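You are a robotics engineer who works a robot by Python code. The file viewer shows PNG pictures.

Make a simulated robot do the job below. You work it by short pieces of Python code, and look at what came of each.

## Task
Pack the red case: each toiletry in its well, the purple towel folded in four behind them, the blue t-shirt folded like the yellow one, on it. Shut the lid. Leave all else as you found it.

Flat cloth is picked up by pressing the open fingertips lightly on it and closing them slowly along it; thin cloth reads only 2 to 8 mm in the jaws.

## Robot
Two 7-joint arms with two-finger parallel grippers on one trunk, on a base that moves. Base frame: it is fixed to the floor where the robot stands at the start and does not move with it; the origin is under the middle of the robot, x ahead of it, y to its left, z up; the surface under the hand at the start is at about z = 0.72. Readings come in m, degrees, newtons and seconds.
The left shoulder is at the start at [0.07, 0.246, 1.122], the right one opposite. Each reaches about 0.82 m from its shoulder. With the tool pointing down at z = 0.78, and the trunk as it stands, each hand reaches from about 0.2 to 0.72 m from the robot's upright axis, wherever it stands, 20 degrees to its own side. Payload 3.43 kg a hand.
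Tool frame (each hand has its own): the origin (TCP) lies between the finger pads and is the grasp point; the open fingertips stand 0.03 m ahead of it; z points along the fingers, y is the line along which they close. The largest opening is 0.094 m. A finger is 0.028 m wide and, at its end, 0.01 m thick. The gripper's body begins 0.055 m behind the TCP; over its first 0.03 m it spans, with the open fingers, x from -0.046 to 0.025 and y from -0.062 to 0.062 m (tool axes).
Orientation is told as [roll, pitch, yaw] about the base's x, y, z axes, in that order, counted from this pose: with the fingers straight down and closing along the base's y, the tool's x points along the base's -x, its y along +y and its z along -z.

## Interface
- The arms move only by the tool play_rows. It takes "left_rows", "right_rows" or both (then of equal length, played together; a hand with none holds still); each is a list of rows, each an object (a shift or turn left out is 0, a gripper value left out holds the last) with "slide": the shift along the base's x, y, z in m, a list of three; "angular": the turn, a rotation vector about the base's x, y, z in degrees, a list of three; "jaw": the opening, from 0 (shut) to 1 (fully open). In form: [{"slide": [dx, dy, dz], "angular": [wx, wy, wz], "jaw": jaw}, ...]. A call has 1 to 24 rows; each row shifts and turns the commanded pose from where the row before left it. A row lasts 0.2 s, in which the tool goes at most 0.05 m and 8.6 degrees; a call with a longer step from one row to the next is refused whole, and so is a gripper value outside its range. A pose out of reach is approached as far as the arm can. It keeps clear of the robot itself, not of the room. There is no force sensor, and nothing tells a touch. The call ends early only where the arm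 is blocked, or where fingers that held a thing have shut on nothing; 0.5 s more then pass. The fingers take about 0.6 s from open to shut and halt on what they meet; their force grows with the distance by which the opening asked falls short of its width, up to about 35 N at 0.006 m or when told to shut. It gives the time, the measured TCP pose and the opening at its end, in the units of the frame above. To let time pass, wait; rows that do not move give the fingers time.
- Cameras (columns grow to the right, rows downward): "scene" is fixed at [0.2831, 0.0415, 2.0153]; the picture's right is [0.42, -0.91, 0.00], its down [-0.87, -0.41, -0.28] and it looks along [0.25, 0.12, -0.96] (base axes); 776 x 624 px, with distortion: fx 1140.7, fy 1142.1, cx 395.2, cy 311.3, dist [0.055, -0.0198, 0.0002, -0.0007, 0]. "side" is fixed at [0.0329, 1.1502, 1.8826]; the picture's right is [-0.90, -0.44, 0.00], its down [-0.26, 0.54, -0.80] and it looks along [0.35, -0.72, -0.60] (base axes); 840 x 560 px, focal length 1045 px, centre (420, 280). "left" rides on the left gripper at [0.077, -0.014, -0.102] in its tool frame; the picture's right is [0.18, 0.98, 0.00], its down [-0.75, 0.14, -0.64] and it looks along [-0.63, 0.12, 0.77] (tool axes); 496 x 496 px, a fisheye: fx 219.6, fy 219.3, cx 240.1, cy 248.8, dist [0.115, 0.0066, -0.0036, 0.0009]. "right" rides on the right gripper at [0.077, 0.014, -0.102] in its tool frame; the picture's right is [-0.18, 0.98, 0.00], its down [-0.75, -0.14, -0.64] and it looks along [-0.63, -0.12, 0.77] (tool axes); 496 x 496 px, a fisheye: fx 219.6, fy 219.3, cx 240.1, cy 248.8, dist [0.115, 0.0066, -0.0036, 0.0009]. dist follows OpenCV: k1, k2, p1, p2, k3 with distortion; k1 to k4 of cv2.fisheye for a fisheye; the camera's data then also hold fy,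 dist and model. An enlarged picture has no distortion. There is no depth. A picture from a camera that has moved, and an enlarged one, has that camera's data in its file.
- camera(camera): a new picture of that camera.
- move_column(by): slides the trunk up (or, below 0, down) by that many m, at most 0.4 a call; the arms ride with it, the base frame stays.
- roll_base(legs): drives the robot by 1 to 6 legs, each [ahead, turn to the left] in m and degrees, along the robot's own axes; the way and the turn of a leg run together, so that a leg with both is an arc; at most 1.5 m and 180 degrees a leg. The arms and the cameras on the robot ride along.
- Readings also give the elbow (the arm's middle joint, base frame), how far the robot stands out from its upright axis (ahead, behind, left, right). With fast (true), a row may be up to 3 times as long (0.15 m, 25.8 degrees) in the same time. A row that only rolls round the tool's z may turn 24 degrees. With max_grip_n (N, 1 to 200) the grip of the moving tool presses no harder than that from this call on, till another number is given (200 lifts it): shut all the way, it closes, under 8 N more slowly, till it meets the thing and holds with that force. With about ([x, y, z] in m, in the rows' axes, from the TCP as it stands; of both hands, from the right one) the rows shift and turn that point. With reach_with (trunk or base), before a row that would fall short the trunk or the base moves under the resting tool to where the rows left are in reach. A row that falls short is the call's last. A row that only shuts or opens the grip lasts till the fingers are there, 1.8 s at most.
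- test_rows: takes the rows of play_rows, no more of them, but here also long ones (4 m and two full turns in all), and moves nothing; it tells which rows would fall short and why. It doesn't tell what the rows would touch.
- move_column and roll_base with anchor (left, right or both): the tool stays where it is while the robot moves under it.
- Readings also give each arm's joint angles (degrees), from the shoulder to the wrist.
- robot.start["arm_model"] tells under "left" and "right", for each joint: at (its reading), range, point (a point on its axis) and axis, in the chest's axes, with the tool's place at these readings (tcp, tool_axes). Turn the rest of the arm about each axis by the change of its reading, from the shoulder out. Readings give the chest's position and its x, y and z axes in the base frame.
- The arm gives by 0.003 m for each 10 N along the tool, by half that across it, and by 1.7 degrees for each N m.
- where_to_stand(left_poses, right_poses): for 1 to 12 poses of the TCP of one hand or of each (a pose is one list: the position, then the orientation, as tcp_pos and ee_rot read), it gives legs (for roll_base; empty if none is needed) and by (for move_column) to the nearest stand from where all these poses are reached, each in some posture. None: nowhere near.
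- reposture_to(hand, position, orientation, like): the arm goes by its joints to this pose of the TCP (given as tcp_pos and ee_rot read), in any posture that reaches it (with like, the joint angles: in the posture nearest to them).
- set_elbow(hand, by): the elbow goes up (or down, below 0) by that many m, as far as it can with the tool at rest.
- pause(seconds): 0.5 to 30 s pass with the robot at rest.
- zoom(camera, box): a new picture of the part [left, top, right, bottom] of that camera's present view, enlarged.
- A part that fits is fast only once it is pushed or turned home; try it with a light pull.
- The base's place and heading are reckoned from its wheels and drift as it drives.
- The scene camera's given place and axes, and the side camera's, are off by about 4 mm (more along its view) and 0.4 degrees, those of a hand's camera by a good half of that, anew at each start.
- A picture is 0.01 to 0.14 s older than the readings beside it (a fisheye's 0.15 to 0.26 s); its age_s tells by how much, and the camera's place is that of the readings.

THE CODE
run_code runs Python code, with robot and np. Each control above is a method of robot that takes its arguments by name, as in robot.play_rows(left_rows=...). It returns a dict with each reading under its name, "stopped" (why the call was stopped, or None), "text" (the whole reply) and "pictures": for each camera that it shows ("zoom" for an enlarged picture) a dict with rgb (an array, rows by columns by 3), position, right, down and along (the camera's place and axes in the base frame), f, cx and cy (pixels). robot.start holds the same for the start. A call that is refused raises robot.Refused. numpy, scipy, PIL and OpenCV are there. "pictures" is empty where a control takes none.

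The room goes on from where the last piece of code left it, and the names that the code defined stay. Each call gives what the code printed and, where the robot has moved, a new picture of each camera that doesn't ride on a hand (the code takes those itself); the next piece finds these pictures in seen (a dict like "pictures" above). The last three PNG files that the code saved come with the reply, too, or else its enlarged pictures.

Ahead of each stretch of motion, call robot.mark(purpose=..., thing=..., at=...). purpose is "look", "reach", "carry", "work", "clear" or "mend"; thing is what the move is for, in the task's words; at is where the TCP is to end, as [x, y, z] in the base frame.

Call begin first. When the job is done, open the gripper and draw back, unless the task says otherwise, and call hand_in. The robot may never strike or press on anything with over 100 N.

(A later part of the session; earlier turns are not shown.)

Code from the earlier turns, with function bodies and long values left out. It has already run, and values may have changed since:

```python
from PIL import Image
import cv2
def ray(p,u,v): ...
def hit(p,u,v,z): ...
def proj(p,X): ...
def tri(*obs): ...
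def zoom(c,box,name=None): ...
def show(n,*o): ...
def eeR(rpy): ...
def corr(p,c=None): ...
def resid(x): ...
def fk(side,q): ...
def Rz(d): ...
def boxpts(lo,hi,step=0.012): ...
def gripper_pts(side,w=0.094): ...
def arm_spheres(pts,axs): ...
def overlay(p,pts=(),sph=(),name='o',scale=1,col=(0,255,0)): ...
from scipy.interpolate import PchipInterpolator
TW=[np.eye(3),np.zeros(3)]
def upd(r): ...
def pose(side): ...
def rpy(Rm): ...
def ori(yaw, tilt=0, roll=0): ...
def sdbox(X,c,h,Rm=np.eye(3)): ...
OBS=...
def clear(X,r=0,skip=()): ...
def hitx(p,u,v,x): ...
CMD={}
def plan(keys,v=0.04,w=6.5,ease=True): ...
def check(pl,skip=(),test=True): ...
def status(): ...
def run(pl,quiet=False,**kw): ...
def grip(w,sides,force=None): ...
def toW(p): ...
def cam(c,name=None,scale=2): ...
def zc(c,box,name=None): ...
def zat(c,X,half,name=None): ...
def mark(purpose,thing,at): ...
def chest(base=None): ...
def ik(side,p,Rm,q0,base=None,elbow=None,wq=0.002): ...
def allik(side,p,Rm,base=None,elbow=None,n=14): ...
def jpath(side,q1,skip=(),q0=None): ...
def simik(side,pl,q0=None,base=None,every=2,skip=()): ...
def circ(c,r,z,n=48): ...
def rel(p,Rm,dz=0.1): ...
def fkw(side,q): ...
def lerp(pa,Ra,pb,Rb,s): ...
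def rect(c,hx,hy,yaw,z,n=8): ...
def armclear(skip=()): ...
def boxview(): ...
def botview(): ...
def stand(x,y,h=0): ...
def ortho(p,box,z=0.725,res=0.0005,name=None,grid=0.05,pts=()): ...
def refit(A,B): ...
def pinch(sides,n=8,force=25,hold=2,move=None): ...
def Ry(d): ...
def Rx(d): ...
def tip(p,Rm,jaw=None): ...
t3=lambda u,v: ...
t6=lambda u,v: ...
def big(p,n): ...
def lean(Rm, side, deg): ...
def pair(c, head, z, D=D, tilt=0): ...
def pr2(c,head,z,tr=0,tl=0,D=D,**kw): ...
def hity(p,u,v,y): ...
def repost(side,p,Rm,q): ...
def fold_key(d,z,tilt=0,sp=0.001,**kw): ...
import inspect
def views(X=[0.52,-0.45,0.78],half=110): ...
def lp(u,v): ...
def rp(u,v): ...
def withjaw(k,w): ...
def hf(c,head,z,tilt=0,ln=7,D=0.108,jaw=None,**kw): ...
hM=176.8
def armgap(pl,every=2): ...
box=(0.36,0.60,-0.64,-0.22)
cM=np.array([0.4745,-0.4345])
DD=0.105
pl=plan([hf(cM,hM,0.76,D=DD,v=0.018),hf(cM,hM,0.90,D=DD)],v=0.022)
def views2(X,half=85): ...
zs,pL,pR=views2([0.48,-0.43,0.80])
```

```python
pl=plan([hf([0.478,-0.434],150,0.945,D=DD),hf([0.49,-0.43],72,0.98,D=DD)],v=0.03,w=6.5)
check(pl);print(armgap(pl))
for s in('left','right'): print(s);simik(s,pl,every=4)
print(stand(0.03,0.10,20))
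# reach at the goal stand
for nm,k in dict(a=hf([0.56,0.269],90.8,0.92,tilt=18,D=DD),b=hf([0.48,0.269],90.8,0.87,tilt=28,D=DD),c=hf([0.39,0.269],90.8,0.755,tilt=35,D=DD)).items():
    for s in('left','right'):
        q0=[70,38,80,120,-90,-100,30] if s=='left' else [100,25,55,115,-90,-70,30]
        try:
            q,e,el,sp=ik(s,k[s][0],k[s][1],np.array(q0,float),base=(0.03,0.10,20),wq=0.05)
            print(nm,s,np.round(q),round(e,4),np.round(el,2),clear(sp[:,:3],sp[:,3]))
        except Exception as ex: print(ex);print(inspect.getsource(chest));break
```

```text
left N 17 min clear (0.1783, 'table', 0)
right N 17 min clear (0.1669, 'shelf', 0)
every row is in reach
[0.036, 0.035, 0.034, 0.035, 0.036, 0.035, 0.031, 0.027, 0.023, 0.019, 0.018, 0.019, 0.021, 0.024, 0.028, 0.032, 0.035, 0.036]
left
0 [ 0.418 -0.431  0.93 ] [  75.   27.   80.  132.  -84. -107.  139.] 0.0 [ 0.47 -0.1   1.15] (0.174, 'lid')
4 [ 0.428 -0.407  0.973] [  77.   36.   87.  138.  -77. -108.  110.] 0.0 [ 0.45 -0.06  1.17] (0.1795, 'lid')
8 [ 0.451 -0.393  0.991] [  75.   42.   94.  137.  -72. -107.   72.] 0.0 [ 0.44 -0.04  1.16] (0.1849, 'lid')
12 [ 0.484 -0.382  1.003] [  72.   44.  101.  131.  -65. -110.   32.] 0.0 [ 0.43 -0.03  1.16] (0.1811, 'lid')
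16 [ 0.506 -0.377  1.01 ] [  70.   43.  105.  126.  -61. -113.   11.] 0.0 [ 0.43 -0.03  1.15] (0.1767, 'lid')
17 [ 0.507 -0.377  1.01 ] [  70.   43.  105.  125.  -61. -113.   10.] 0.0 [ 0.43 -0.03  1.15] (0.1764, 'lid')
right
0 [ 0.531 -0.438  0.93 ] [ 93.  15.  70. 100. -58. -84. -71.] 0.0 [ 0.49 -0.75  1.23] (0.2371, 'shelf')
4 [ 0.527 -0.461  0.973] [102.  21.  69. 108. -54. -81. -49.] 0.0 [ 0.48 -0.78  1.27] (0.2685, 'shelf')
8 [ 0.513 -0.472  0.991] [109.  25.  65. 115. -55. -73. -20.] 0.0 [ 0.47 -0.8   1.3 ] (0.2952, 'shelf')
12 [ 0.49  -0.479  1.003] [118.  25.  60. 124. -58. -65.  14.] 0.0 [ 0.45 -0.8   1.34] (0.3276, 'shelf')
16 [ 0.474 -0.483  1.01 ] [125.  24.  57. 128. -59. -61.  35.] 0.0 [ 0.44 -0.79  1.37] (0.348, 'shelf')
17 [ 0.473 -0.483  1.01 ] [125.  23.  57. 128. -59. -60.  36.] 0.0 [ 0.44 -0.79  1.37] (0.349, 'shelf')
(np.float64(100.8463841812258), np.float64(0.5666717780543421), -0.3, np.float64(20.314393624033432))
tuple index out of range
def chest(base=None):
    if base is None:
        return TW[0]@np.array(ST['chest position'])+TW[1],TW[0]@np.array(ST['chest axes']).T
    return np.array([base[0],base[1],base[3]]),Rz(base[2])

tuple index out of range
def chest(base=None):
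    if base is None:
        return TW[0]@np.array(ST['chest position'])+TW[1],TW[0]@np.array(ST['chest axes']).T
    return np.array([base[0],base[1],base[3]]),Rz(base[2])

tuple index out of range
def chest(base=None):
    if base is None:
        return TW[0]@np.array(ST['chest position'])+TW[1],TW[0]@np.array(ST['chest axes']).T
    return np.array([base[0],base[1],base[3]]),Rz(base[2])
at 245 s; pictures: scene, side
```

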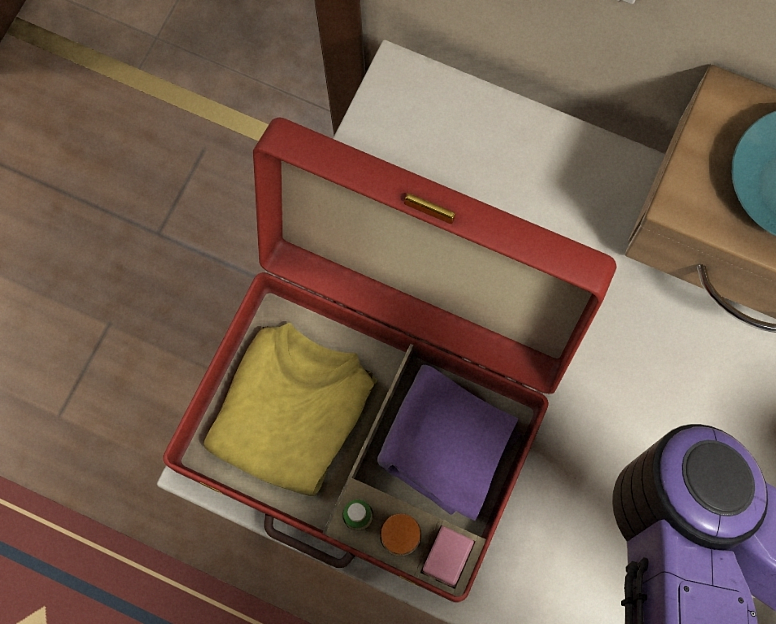

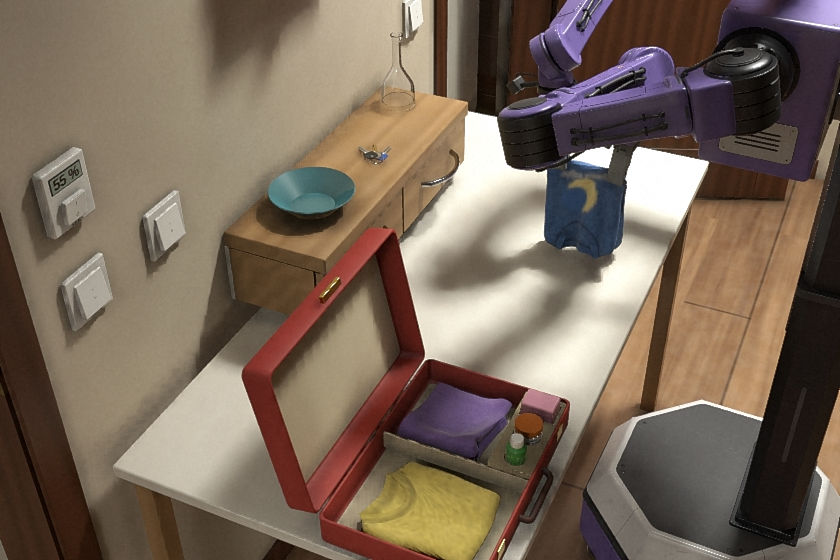

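```python
HP=[np.array([cM[0],cM[1],hM,0.90,0.0])]   # x,y,head,z,tilt of the pair as last commanded
def hfplan(keys,v=0.025,w=6,ln=7,jaw=None):
    P=np.vstack([HP[0]]+[np.array(k[:5],float) for k in keys])
    dur=[max(np.linalg.norm((P[i+1]-P[i])[[0,1,3]])/(keys[i][5] if len(keys[i])>5 else v),np.hypot(*(P[i+1]-P[i])[[2,4]])/w,0.7) for i in range(len(keys))]
    T=np.r_[0,np.cumsum(dur)];N=int(np.ceil(T[-1]));T=T*N/T[-1]
    f=PchipInterpolator(np.r_[-1,T,T[-1]+1],np.vstack([P[0],P,P[-1]]))
    pl=plan([hf(a[:2],a[2],a[3],tilt=a[4],ln=ln,D=DD,jaw=jaw,n=1) for a in f(np.arange(1,N+1))]);pl['end']=P[-1];return pl
def hfrun(pl,**kw):
    ok=run(pl,**kw);HP[0]=pl['end'];return ok
pl=hfplan([(0.478,-0.434,150,0.945,0),(0.49,-0.43,72,0.98,0)],v=0.03,w=5.5)
check(pl);print(armgap(pl))
for B in [(0.03,0.10,20,1.222),(0.0,0.15,15,1.222)]:
  print(B)
  for nm,k in dict(a=hf([0.56,0.269],90.8,0.92,tilt=18,D=DD),b=hf([0.48,0.269],90.8,0.87,tilt=28,D=DD),c=hf([0.39,0.269],90.8,0.755,tilt=35,D=DD)).items():
    for s in('left','right'):
        q0=[70,38,80,120,-90,-100,30] if s=='left' else [100,25,55,115,-90,-70,30]
        q,e,el,sp=ik(s,k[s][0],k[s][1],np.array(q0,float),base=B,wq=0.05)
        print(nm,s,np.round(q),round(e,4),np.round(el,2),clear(sp[:,:3],sp[:,3]),clear(gripper_pts(s,0.006)@k[s][1].T+k[s][0]))
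```

```text
left N 20 min clear (0.1783, 'table', 0)
right N 20 min clear (0.1669, 'shelf', 0)
every row is in reach
[0.036, 0.036, 0.036, 0.036, 0.036, 0.036, 0.036, 0.036, 0.036, 0.036, 0.036, 0.036, 0.036, 0.036, 0.036, 0.036, 0.036, 0.036, 0.036, 0.036, 0.036]
(0.03, 0.1, 20, 1.222)
a left [ 73.  27.  96.  88. -88. -83. -24.] 0.0 [0.22 0.54 1.15] (0.0946, 'lid') (0.0379, 'lid')
a right [103.  26.  60. 102. -85. -69.  28.] 0.0 [ 0.47 -0.11  1.27] (0.0929, 'lid') (0.0361, 'lid')
b left [  70.   42.   84.  112. -114.  -67.  -11.] 0.0 [0.16 0.59 1.14] (0.1825, 'lid') (0.0924, 'case')
b right [  98.   19.   55.  114. -106.  -78.   59.] 0.0 [ 0.47 -0.08  1.24] (0.1806, 'lid') (0.0924, 'case')
c left [  60.   46.   67.  116. -157.  -55.   11.] 0.0 [0.12 0.6  1.1 ] (0.0863, 'case') (-0.0239, 'case')
c right [  76.    6.   49.  107. -122.  -95.   83.] 0.0 [ 0.44 -0.02  1.13] (0.0856, 'case') (-0.0239, 'case')
(0.0, 0.15, 15, 1.222)
a left [ 74.  24.  96.  85. -89. -83. -19.] 0.0 [0.24 0.56 1.15] (0.0946, 'lid') (0.0379, 'lid')
a right [101.  28.  61.  98. -84. -67.  17.] 0.0 [ 0.42 -0.11  1.26] (0.0929, 'lid') (0.0361, 'lid')
b left [  71.   38.   84.  110. -115.  -71.   -3.] 0.0 [0.19 0.61 1.14] (0.1825, 'lid') (0.0924, 'case')
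b right [  98.   24.   55.  114. -110.  -73.   49.] 0.0 [ 0.42 -0.09  1.24] (0.1806, 'lid') (0.0924, 'case')
c left [  61.   41.   67.  114. -154.  -62.   19.] 0.0 [0.15 0.62 1.1 ] (0.0863, 'case') (-0.0239, 'case')
c right [  76.   13.   49.  110. -130.  -89.   75.] 0.0 [ 0.41 -0.04  1.13] (0.0856, 'case') (-0.0239, 'case')
at 245 s; pictures: scene, side
```

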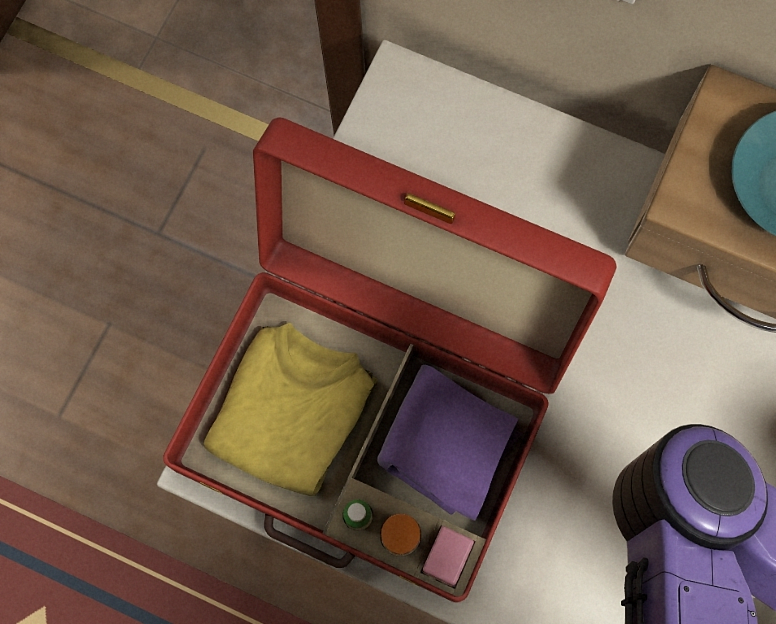

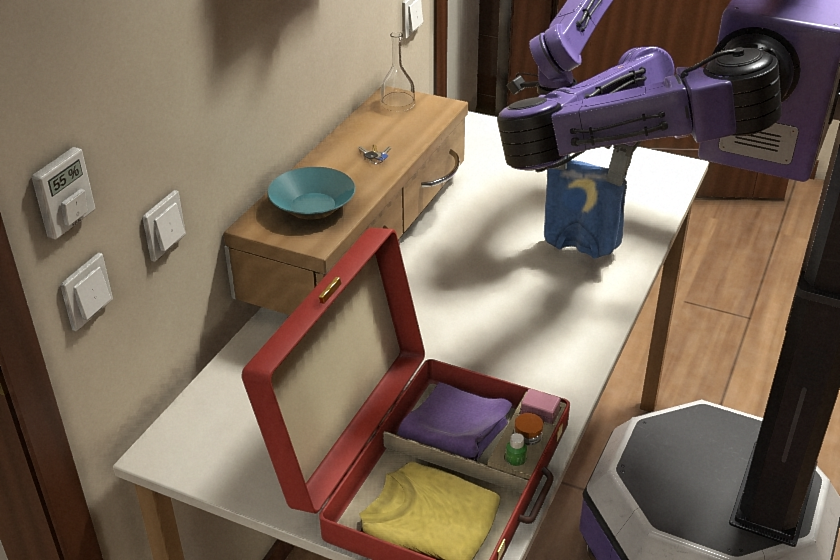

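```python
pl=hfplan([(0.478,-0.434,150,0.945,0),(0.49,-0.43,76,0.98,0)],v=0.03,w=5.5)
mark('carry','blue t-shirt',pl['poses']['left'][-1][0])
hfrun(pl)
print(stand(0.0,0.15,15),TW)
zs,pL,pR=views2([0.49,-0.43,0.88])
```

```text
left err [0.     0.0005 0.0006] ang 0.32 w 0.0058
right err [-0.0003  0.0009  0.0003] ang 0.23 w 0.0061
left [ 0.5036 -0.3751  1.0104] [  -0.3   -7.1 -104. ] w 0.0058 elbow [0.413, -0.037, 1.158] q [72.0, 43.9, 103.1, 126.5, -60.7, -111.7, 13.5]
right [ 0.4761 -0.4836  1.0101] [-0.2 -6.9 76. ] w 0.0061 elbow [0.428, -0.806, 1.36] q [123.4, 24.3, 58.0, 127.7, -59.0, -62.2, 31.7]
t 249.5 base [0.1203, -0.466, -0.3] chest [0.1224, -0.4617, 1.2224]
(np.float64(102.7228290892566), np.float64(0.6216463132935498), -0.3, np.float64(15.314393624033432)) [array([[ 1.    ,  0.0055,  0.    ],
       [-0.0055,  1.    ,  0.    ],
       [ 0.    ,  0.    ,  1.    ]]), array([0.0158, 0.0095, 0.    ])]
at 250 s; pictures: scene, side, a1.png, a3.png
```

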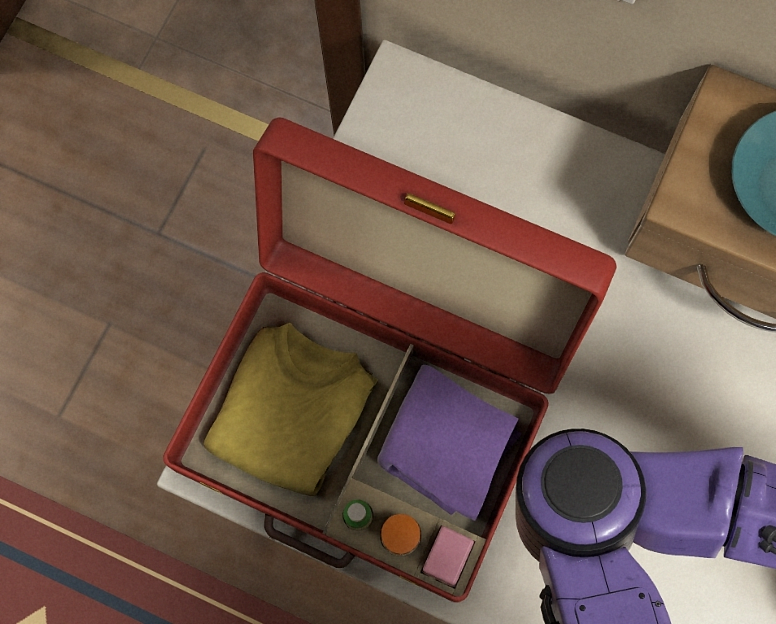

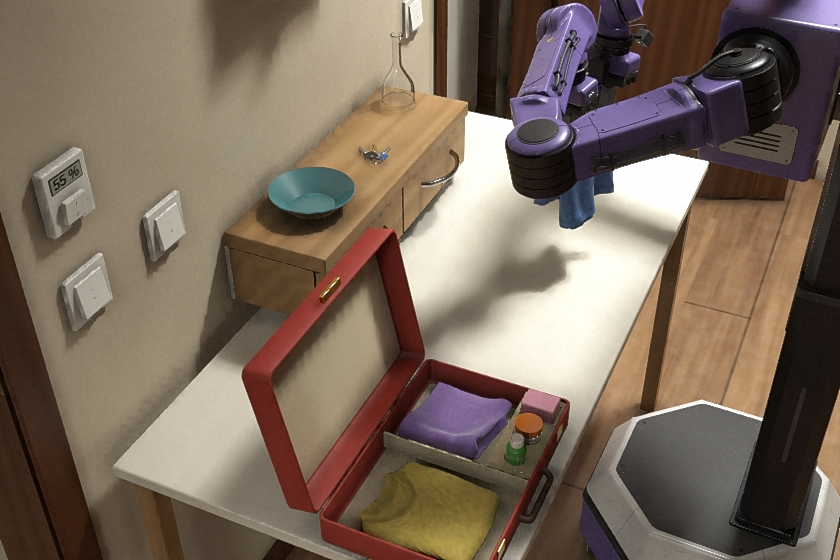

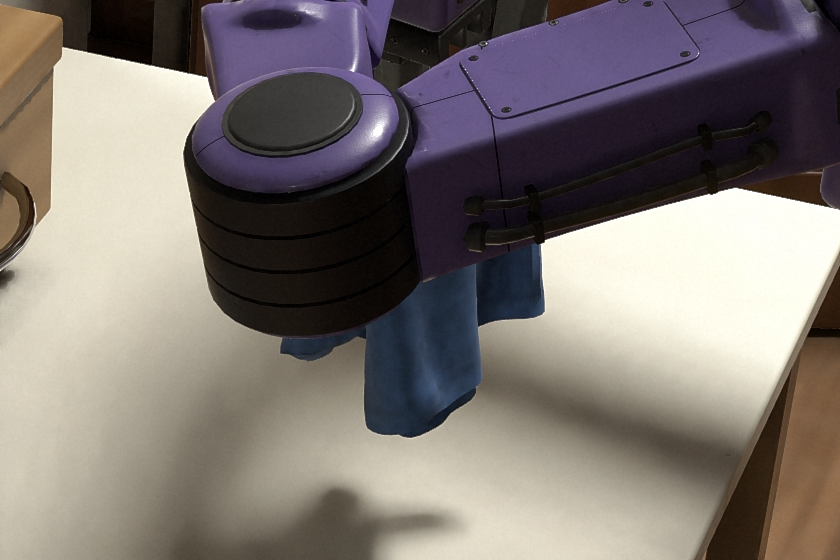

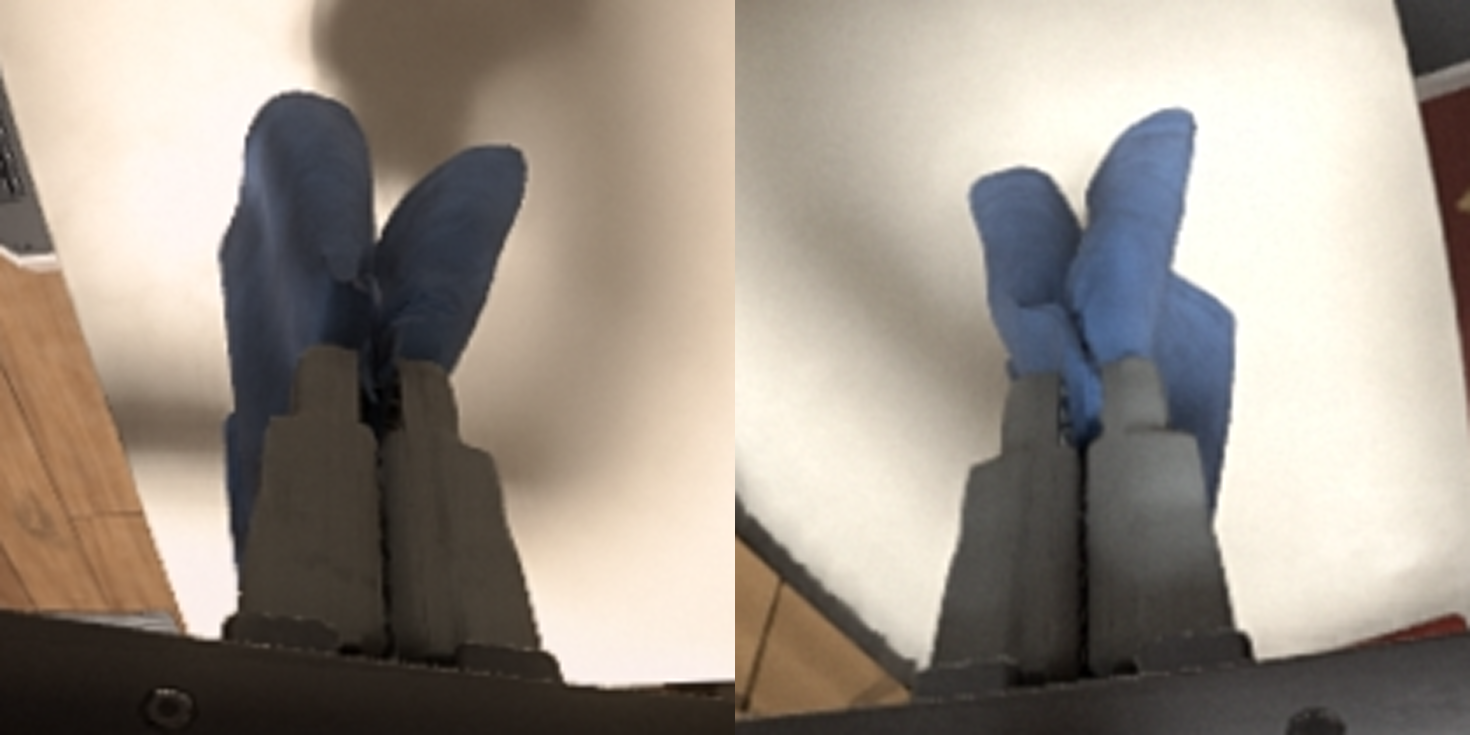

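```python
ims=[]
for p in (pL,pR):
    im=cv2.resize(p['rgb'],None,fx=1.6,fy=1.6,interpolation=cv2.INTER_CUBIC)
    for a in np.arange(0,360,10):
        X=np.array([0.6*np.cos(np.radians(a)),0.15+0.6*np.sin(np.radians(a)),0])
        d=X-np.array(p['position'])
        if d@np.array(p['along'])/np.linalg.norm(d)>0.1:
            u,v=proj(p,X)[0]*1.6;cv2.circle(im,(int(u),int(v)),3,(0,255,0),-1)
    ims.append(im)
Image.fromarray(np.hstack(ims)).save('a1.png')
```

```text
at 250 s; pictures: a1.png
```

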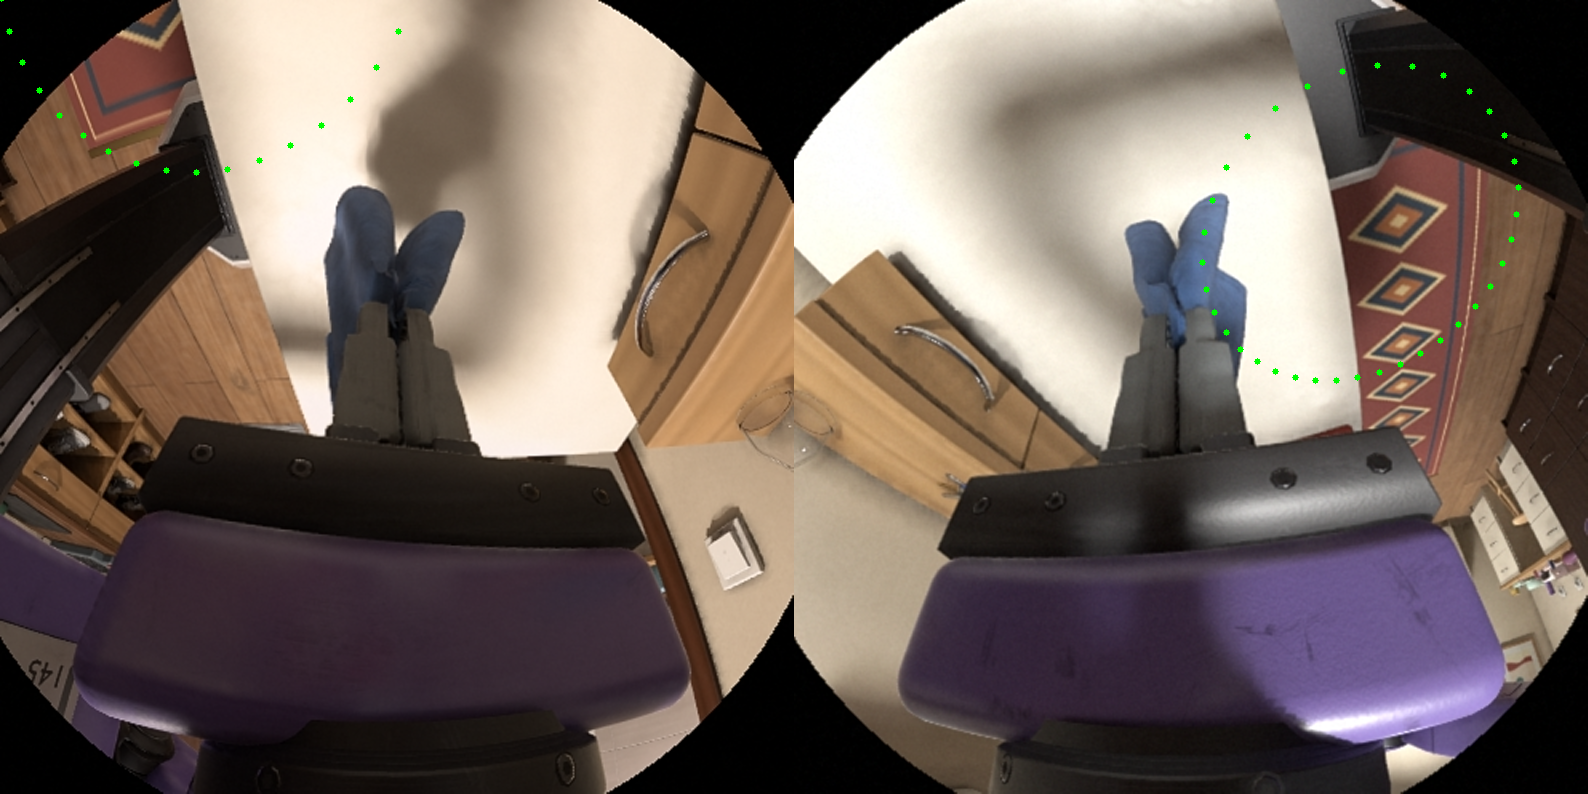

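```python
a,d,h0,h1=stand(0.0,0.15,15)
mark('carry','blue t-shirt',[0.348,0.335,1.01])
r=upd(robot.roll_base(legs=[[0,float(a-h0)],[float(d),0],[0,float(h1-a)]]));CMD.clear()
print(r['stopped']);status()
pL=cam('left');pR=cam('right')
Image.fromarray(np.hstack([cv2.resize(p['rgb'],None,fx=1.6,fy=1.6,interpolation=cv2.INTER_CUBIC) for p in (pL,pR)])).save('a1.png')
```

```text
None
left [0.3153 0.3304 1.0101] [ -0.3  -7.1 -88. ] w 0.0054 elbow [0.129, 0.633, 1.159] q [72.2, 43.9, 102.8, 126.5, -60.9, -111.4, 13.4]
right [0.3194 0.2189 1.0102] [-0.2 -6.8 92.2] w 0.0058 elbow [0.357, -0.101, 1.36] q [123.4, 24.3, 58.0, 127.6, -59.0, -62.2, 31.7]
t 261.6 base [-0.0309, 0.1448, 15.9] chest [-0.033, 0.1439, 1.2224]
at 262 s; pictures: scene, side, a1.png
```

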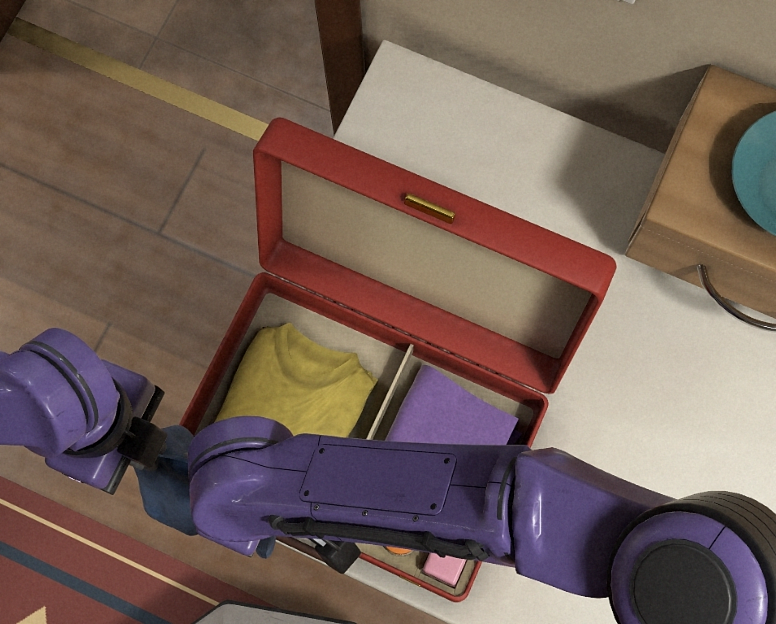

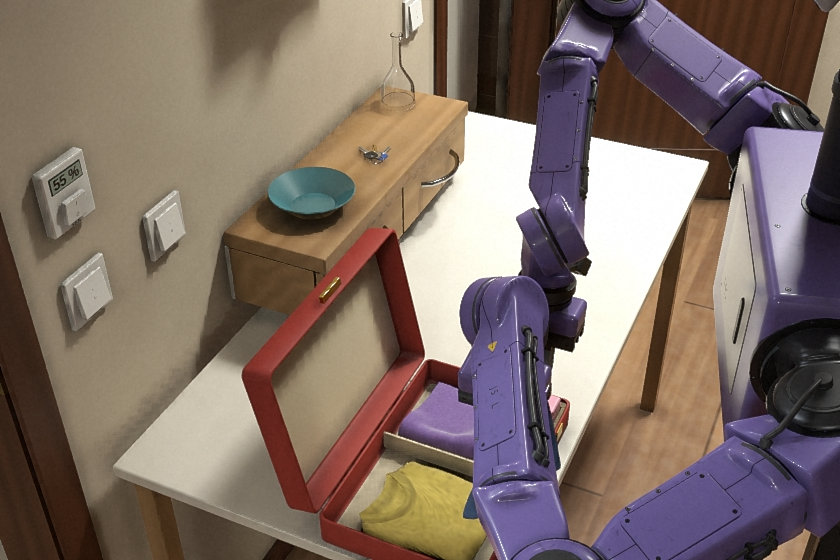

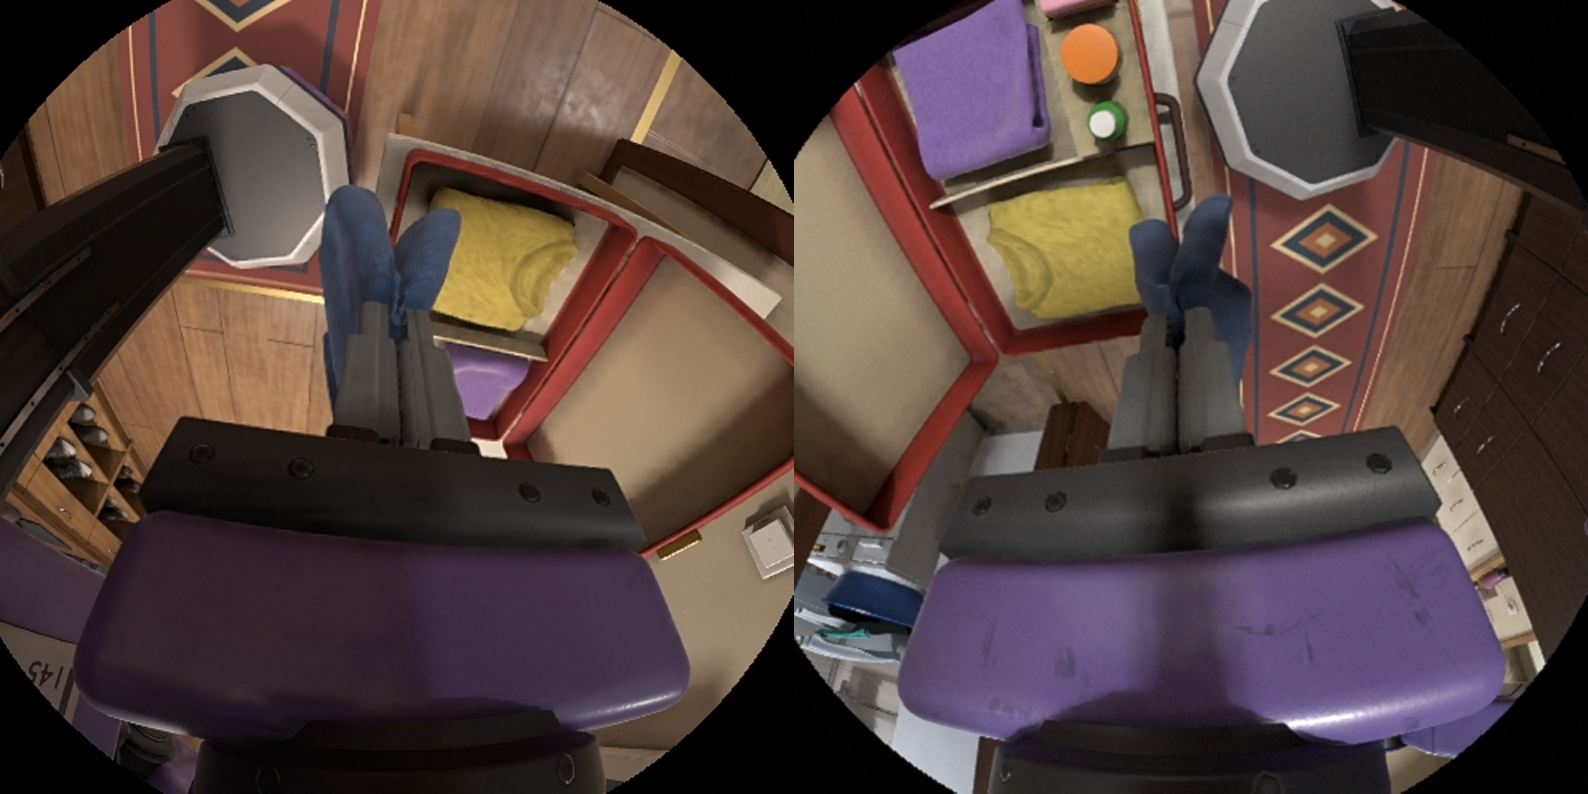

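```python
box=(0.30,0.62,0.0,0.40)
sc=cam('scene')
a=ortho(pR,box,0.745,0.0005);b=ortho(pL,box,0.745,0.0005);c=ortho(sc,box,0.745,0.0005)
Image.fromarray(np.hstack([a,b])).save('a1.png');Image.fromarray(c).save('a2.png')
print('bottle',hit(pR,(1104-794)/1.6,123/1.6,0.802),'jar',hit(pR,(1090-794)/1.6,53/1.6,0.787))
```

```text
bottle [0.3617 0.1458 0.802 ] jar [0.3628 0.0948 0.787 ]
at 263 s; pictures: a1.png, a2.png
```

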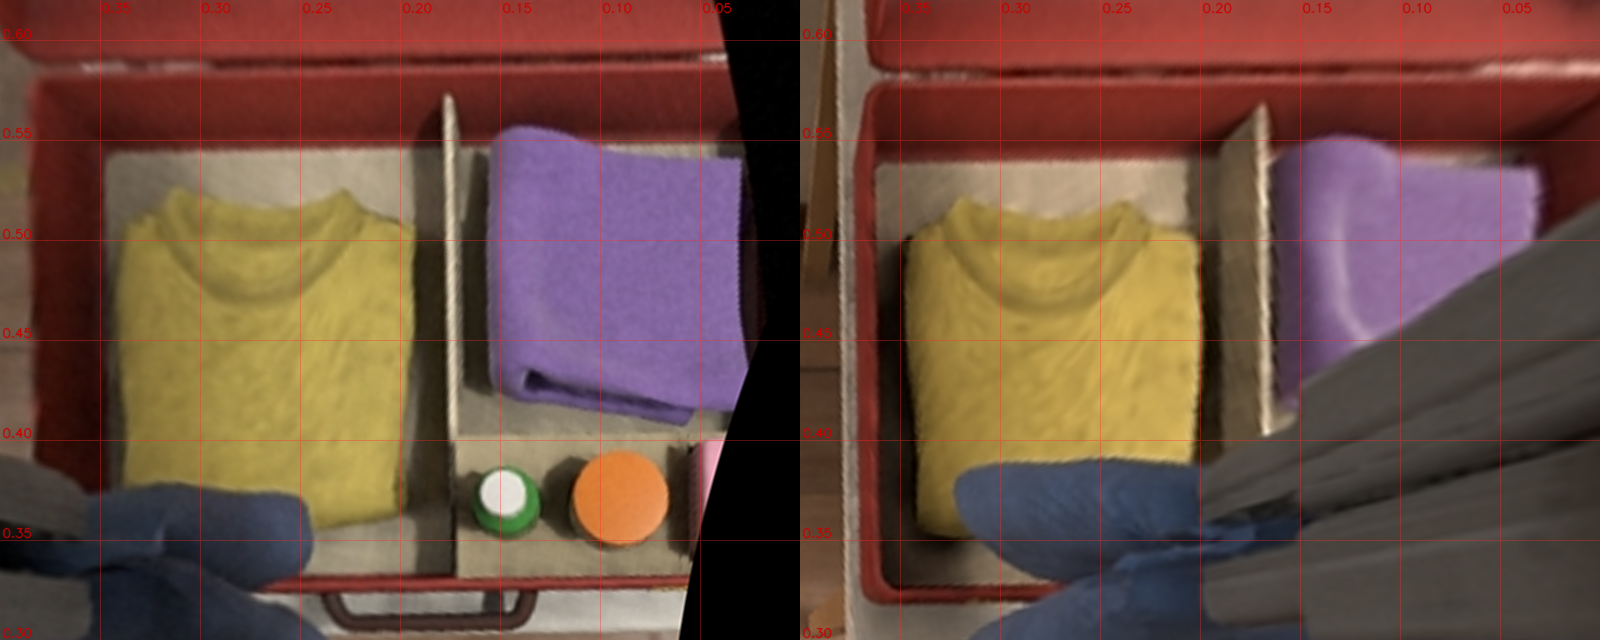

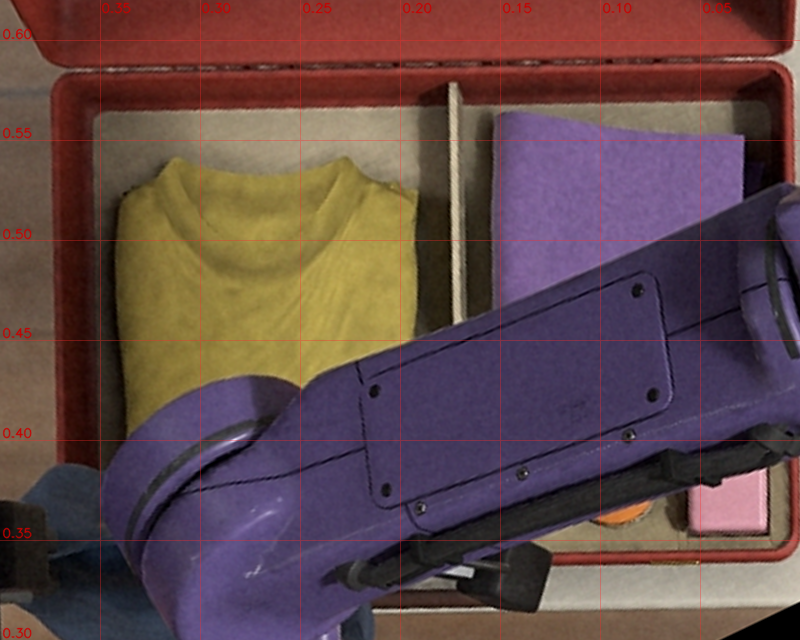

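```python
TW[1]=TW[1]+np.array([0.015,-0.003,0]);CMD.clear()
pL=cam('left');pR=cam('right');status()
tl=pose('left')[0]+pose('left')[1]@[0,0,0.03];tr_=pose('right')[0]+pose('right')[1]@[0,0,0.03];print(tl,tr_,np.linalg.norm(tl-tr_),np.degrees(np.arctan2(*(tl-tr_)[[1,0]])))
for nm,p,uv in [('L hem out',pL,(325,205)),('L hem in',pL,(383,200)),('L collar out',pL,(460,212)),('R hem out',pR,(1230-794,200)),('R collar out',pR,(1132-794,228)),('R hem mid',pR,(1250-794,292))]:
    print(nm,hit(p,uv[0]/1.6,uv[1]/1.6,0.835))
zsc=zat('scene',[0.33,0.28,0.9],90,'a1');zs=zat('side',[0.35,0.28,0.85],90,'a2')
print(OBS)
```

```text
left [0.3303 0.3274 1.0101] [ -0.3  -7.1 -88. ] w 0.0054 elbow [0.129, 0.633, 1.159] q [72.2, 43.9, 102.8, 126.5, -60.9, -111.4, 13.4]
right [0.3344 0.2159 1.0102] [-0.2 -6.8 92.2] w 0.0058 elbow [0.357, -0.101, 1.36] q [123.4, 24.3, 58.0, 127.6, -59.0, -62.2, 31.7]
t 261.6 base [-0.0309, 0.1448, 15.9] chest [-0.033, 0.1439, 1.2224]
[0.3303 0.3237 0.9803] [0.3344 0.2194 0.9804] 0.1043394536657536 92.24420159156868
L hem out [0.2782 0.3248 0.835 ]
L hem in [0.319  0.3371 0.835 ]
L collar out [0.3759 0.3424 0.835 ]
R hem out [0.2938 0.2068 0.835 ]
R collar out [0.3685 0.2173 0.835 ]
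R hem mid [0.2811 0.2869 0.835 ]
{'lid': (array([0.627, 0.186, 0.887]), array([0.023, 0.181, 0.128]), array([[ 0.9806,  0.    ,  0.1959],
       [ 0.    ,  1.    ,  0.    ],
       [-0.1959,  0.    ,  0.9806]])), 'shelf': (array([ 0.867, -0.35 ,  0.835]), array([0.098, 0.348, 0.063]), array([[1., 0., 0.],
       [0., 1., 0.],
       [0., 0., 1.]])), 'handle': (array([ 0.757, -0.35 ,  0.828]), array([0.017, 0.255, 0.012]), array([[1., 0., 0.],
       [0., 1., 0.],
       [0., 0., 1.]])), 'bowl': (array([ 0.865, -0.125,  0.92 ]), array([0.08, 0.08, 0.03]), array([[1., 0., 0.],
       [0., 1., 0.],
       [0., 0., 1.]])), 'wall': (array([1.05, 0.  , 1.  ]), array([0.1, 2. , 2. ]), array([[1., 0., 0.],
       [0., 1., 0.],
       [0., 0., 1.]])), 'case': (array([0.461, 0.184, 0.745]), array([0.124, 0.183, 0.025]), array([[1., 0., 0.],
       [0., 1., 0.],
       [0., 0., 1.]])), 'table': (array([ 0.62 , -0.255,  0.69 ]), array([0.31, 0.63, 0.03]), array([[1., 0., 0.],
       [0., 1., 0.],
       [0., 0., 1.]]))}
at 263 s; pictures: a1.png, a2.png
```

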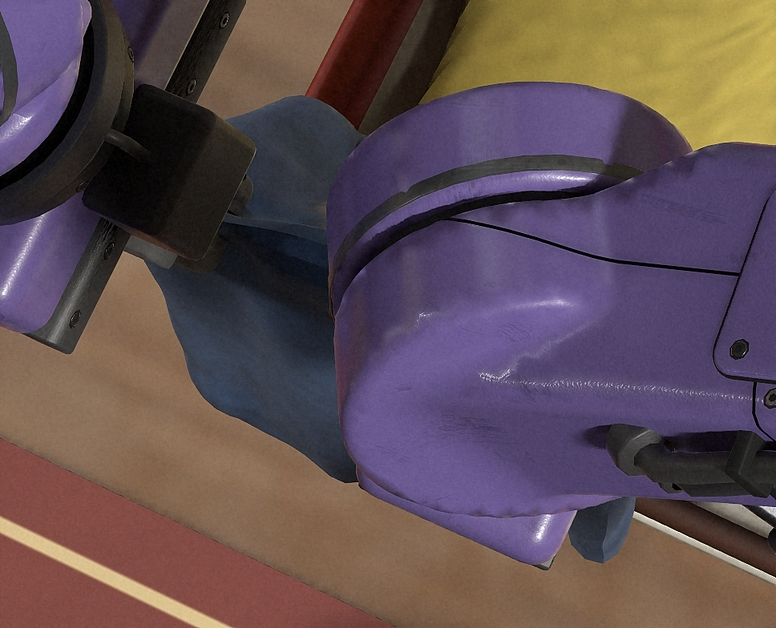

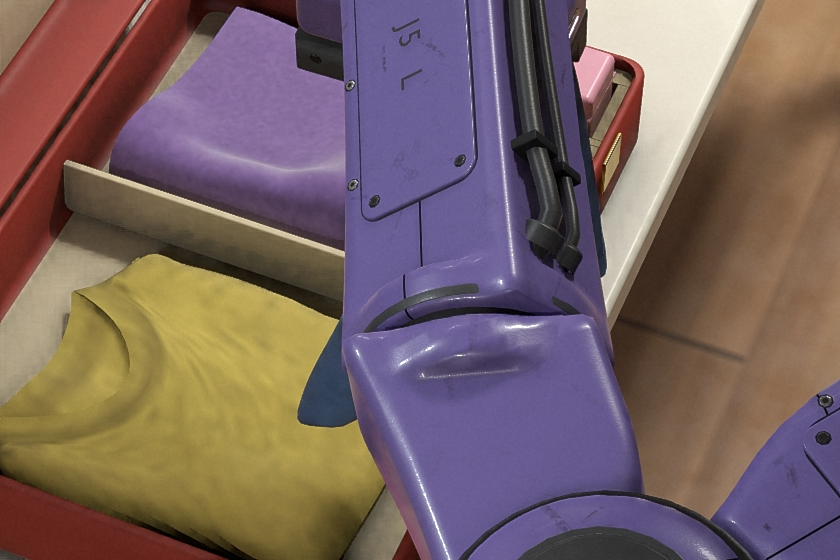

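```python
c0=(tl+tr_)/2;HP[0]=np.array([c0[0],c0[1],92.2,c0[2],0.0])
pl=hfplan([(0.44,0.269,91.2,0.965,24),(0.535,0.268,90.8,0.935,48)],v=0.025,w=5)
check(pl);print(armgap(pl))
for s in('left','right'): print(s);simik(s,pl,every=3)
pl2=hfplan([(0.44,0.269,91.2,0.965,24),(0.535,0.268,90.8,0.935,48),(0.555,0.268,90.8,0.88,48),(0.48,0.268,90.8,0.87,46),(0.42,0.268,90.8,0.82,42),(0.392,0.268,90.8,0.762,38)],v=0.025,w=5)
check(pl2,skip=('case',))
for s in('left','right'): print(s);simik(s,pl2,every=3)
```

```text
left N 10 min clear (0.071, 'lid', 10)
right N 10 min clear (0.0691, 'lid', 10)
every row is in reach
[0.035, 0.036, 0.036, 0.036, 0.036, 0.036, 0.036, 0.036, 0.036, 0.036, 0.036]
left
0 [0.33  0.327 1.01 ] [  72.   44.  103.  126.  -61. -111.   13.] 0.0 [0.16 0.64 1.16] (0.2849, 'lid')
3 [0.38  0.326 1.002] [  68.   42.  105.  124.  -78. -106.    7.] 0.0 [0.17 0.63 1.14] (0.2617, 'lid')
6 [0.447 0.325 0.985] [  62.   40.  105.  120. -105.  -92.   -2.] 0.0 [0.16 0.62 1.12] (0.2229, 'lid')
9 [0.506 0.324 0.958] [  57.   37.  102.  112. -135.  -73.   -6.] 0.0 [0.16 0.61 1.09] (0.1828, 'lid')
10 [0.512 0.324 0.955] [  56.   37.  102.  111. -138.  -71.   -7.] 0.0 [0.16 0.61 1.09] (0.1784, 'lid')
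right
0 [0.334 0.216 1.01 ] [123.  24.  58. 128. -59. -62.  32.] 0.0 [ 0.39 -0.1   1.36] (0.2813, 'lid')
3 [0.383 0.214 1.002] [125.  23.  54. 127. -73. -61.  38.] 0.0 [ 0.38 -0.09  1.37] (0.258, 'lid')
6 [0.449 0.212 0.985] [124.  18.  47. 124. -96. -64.  52.] 0.0 [ 0.39 -0.07  1.36] (0.2204, 'lid')
9 [0.508 0.212 0.958] [ 117.   13.   41.  118. -116.  -73.   67.] 0.0 [ 0.4  -0.04  1.33] (0.1809, 'lid')
10 [0.514 0.212 0.955] [ 116.   13.   41.  117. -118.  -74.   69.] 0.0 [ 0.4  -0.04  1.33] (0.1765, 'lid')
left N 21 min clear (0.0345, 'table', 21)
right N 21 min clear (0.0345, 'table', 21)
every row is in reach
left
0 [0.33  0.327 1.01 ] [  72.   44.  103.  126.  -61. -111.   13.] 0.0 [0.16 0.64 1.16] (0.2849, 'lid')
3 [0.382 0.326 1.002] [  68.   42.  105.  124.  -79. -105.    7.] 0.0 [0.17 0.63 1.14] (0.2607, 'lid')
6 [0.448 0.325 0.986] [  62.   40.  105.  120. -107.  -91.   -2.] 0.0 [0.16 0.62 1.12] (0.2235, 'lid')
9 [0.502 0.324 0.962] [  57.   38.  102.  114. -135.  -74.   -6.] 0.0 [0.16 0.61 1.09] (0.1882, 'lid')
12 [0.532 0.324 0.901] [  53.   33.   99.  101. -145.  -62.   -8.] 0.0 [0.17 0.59 1.07] (0.1483, 'lid')
15 [0.463 0.324 0.892] [  48.   40.   98.  115. -148.  -68.   -2.] 0.0 [0.13 0.61 1.07] (0.1745, 'case')
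18 [0.405 0.324 0.849] [  42.   44.   95.  119. -154.  -69.    2.] 0.0 [0.1  0.62 1.05] (0.1395, 'case')
21 [0.373 0.324 0.785] [  37.   43.   91.  114. -159.  -64.    3.] 0.0 [0.09 0.62 1.04] (0.0898, 'case')
right
0 [0.334 0.216 1.01 ] [123.  24.  58. 128. -59. -62.  32.] 0.0 [ 0.39 -0.1   1.36] (0.2813, 'lid')
3 [0.385 0.214 1.002] [125.  23.  53. 127. -74. -61.  38.] 0.0 [ 0.38 -0.09  1.37] (0.257, 'lid')
6 [0.45  0.212 0.986] [124.  18.  47. 124. -97. -65.  53.] 0.0 [ 0.39 -0.07  1.36] (0.221, 'lid')
9 [0.504 0.212 0.962] [ 118.   13.   41.  119. -116.  -74.   68.] 0.0 [ 0.4  -0.04  1.34] (0.1862, 'lid')
12 [0.534 0.212 0.901] [ 108.   11.   37.  109. -125.  -71.   70.] 0.0 [ 0.41 -0.03  1.29] (0.1464, 'lid')
15 [0.464 0.212 0.892] [ 106.    8.   39.  117. -121.  -81.   80.] 0.0 [ 0.41 -0.01  1.28] (0.1744, 'case')
18 [0.406 0.212 0.849] [  99.    3.   39.  118. -120.  -86.   88.] 0.0 [0.41 0.01 1.25] (0.1391, 'case')
21 [0.374 0.212 0.785] [  89.   -1.   36.  111. -124.  -84.   90.] 0.0 [0.4  0.03 1.19] (0.089, 'case')
at 263 s; pictures: scene, side
```

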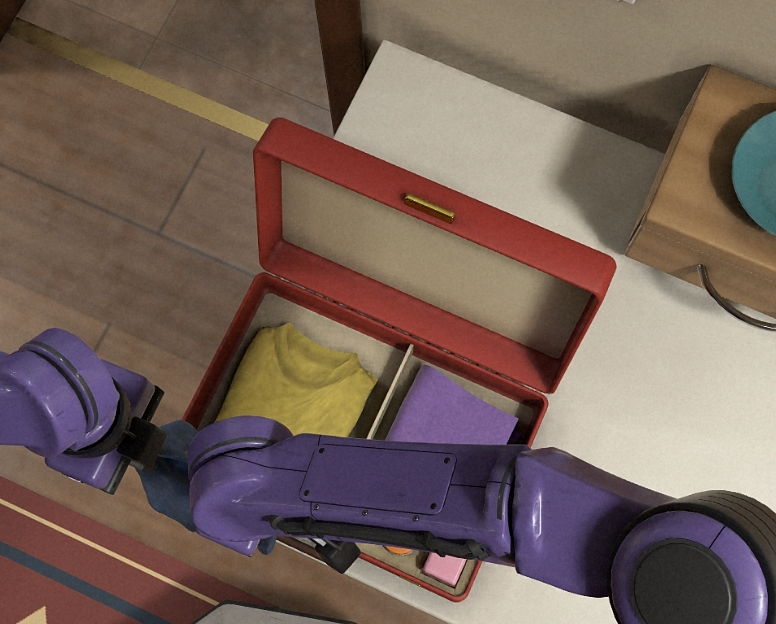

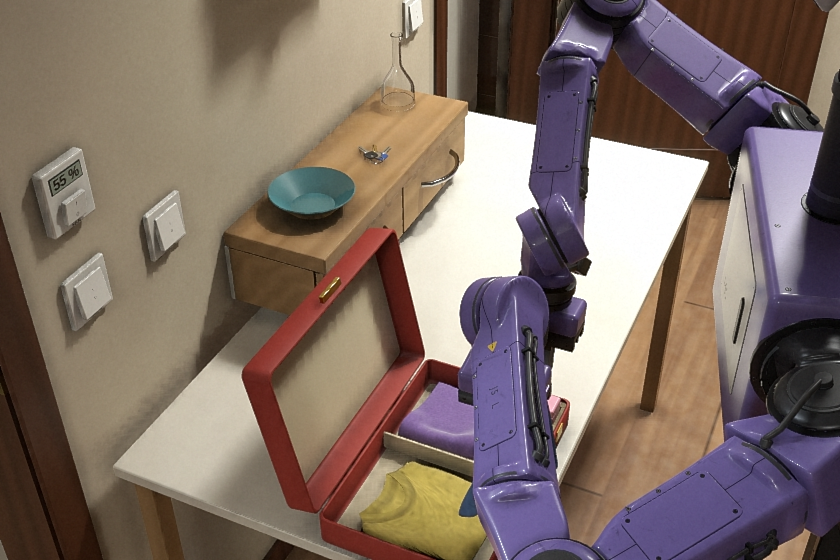

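```python
mark('carry','blue t-shirt',pl['poses']['left'][-1][0])
hfrun(pl)
upd(robot.pause(seconds=1.0))
def views3():
    pL=cam('left');pR=cam('right')
    Image.fromarray(np.hstack([cv2.resize(p['rgb'][40:320,100:380],None,fx=2.8,fy=2.8,interpolation=cv2.INTER_CUBIC) for p in (pL,pR)])).save('a3.png')
    zsc=zat('scene',[0.47,0.27,0.80],130,'a1');zs=zat('side',[0.50,0.27,0.80],100,'a2')
    return zsc,zs,pL,pR
zsc,zs,pL,pR=views3()
```

```text
left err [-0.0002  0.0001 -0.    ] ang 0.16 w 0.0053
right err [0.0002 0.     0.0003] ang 0.28 w 0.0056
left [0.5119 0.3239 0.9549] [ 48.2  -4.8 -94.3] w 0.0053 elbow [0.126, 0.6, 1.083] q [54.7, 36.4, 103.6, 111.5, -137.8, -71.7, -7.2]
right [0.5139 0.2116 0.9552] [-48.1  -4.9  95.9] w 0.0056 elbow [0.366, -0.035, 1.337] q [118.1, 10.7, 38.8, 117.3, -117.6, -71.7, 70.1]
t 265.5 base [-0.0309, 0.1448, 16.0] chest [-0.0328, 0.1437, 1.2217]
at 267 s; pictures: scene, side, a3.png, a1.png, a2.png
```

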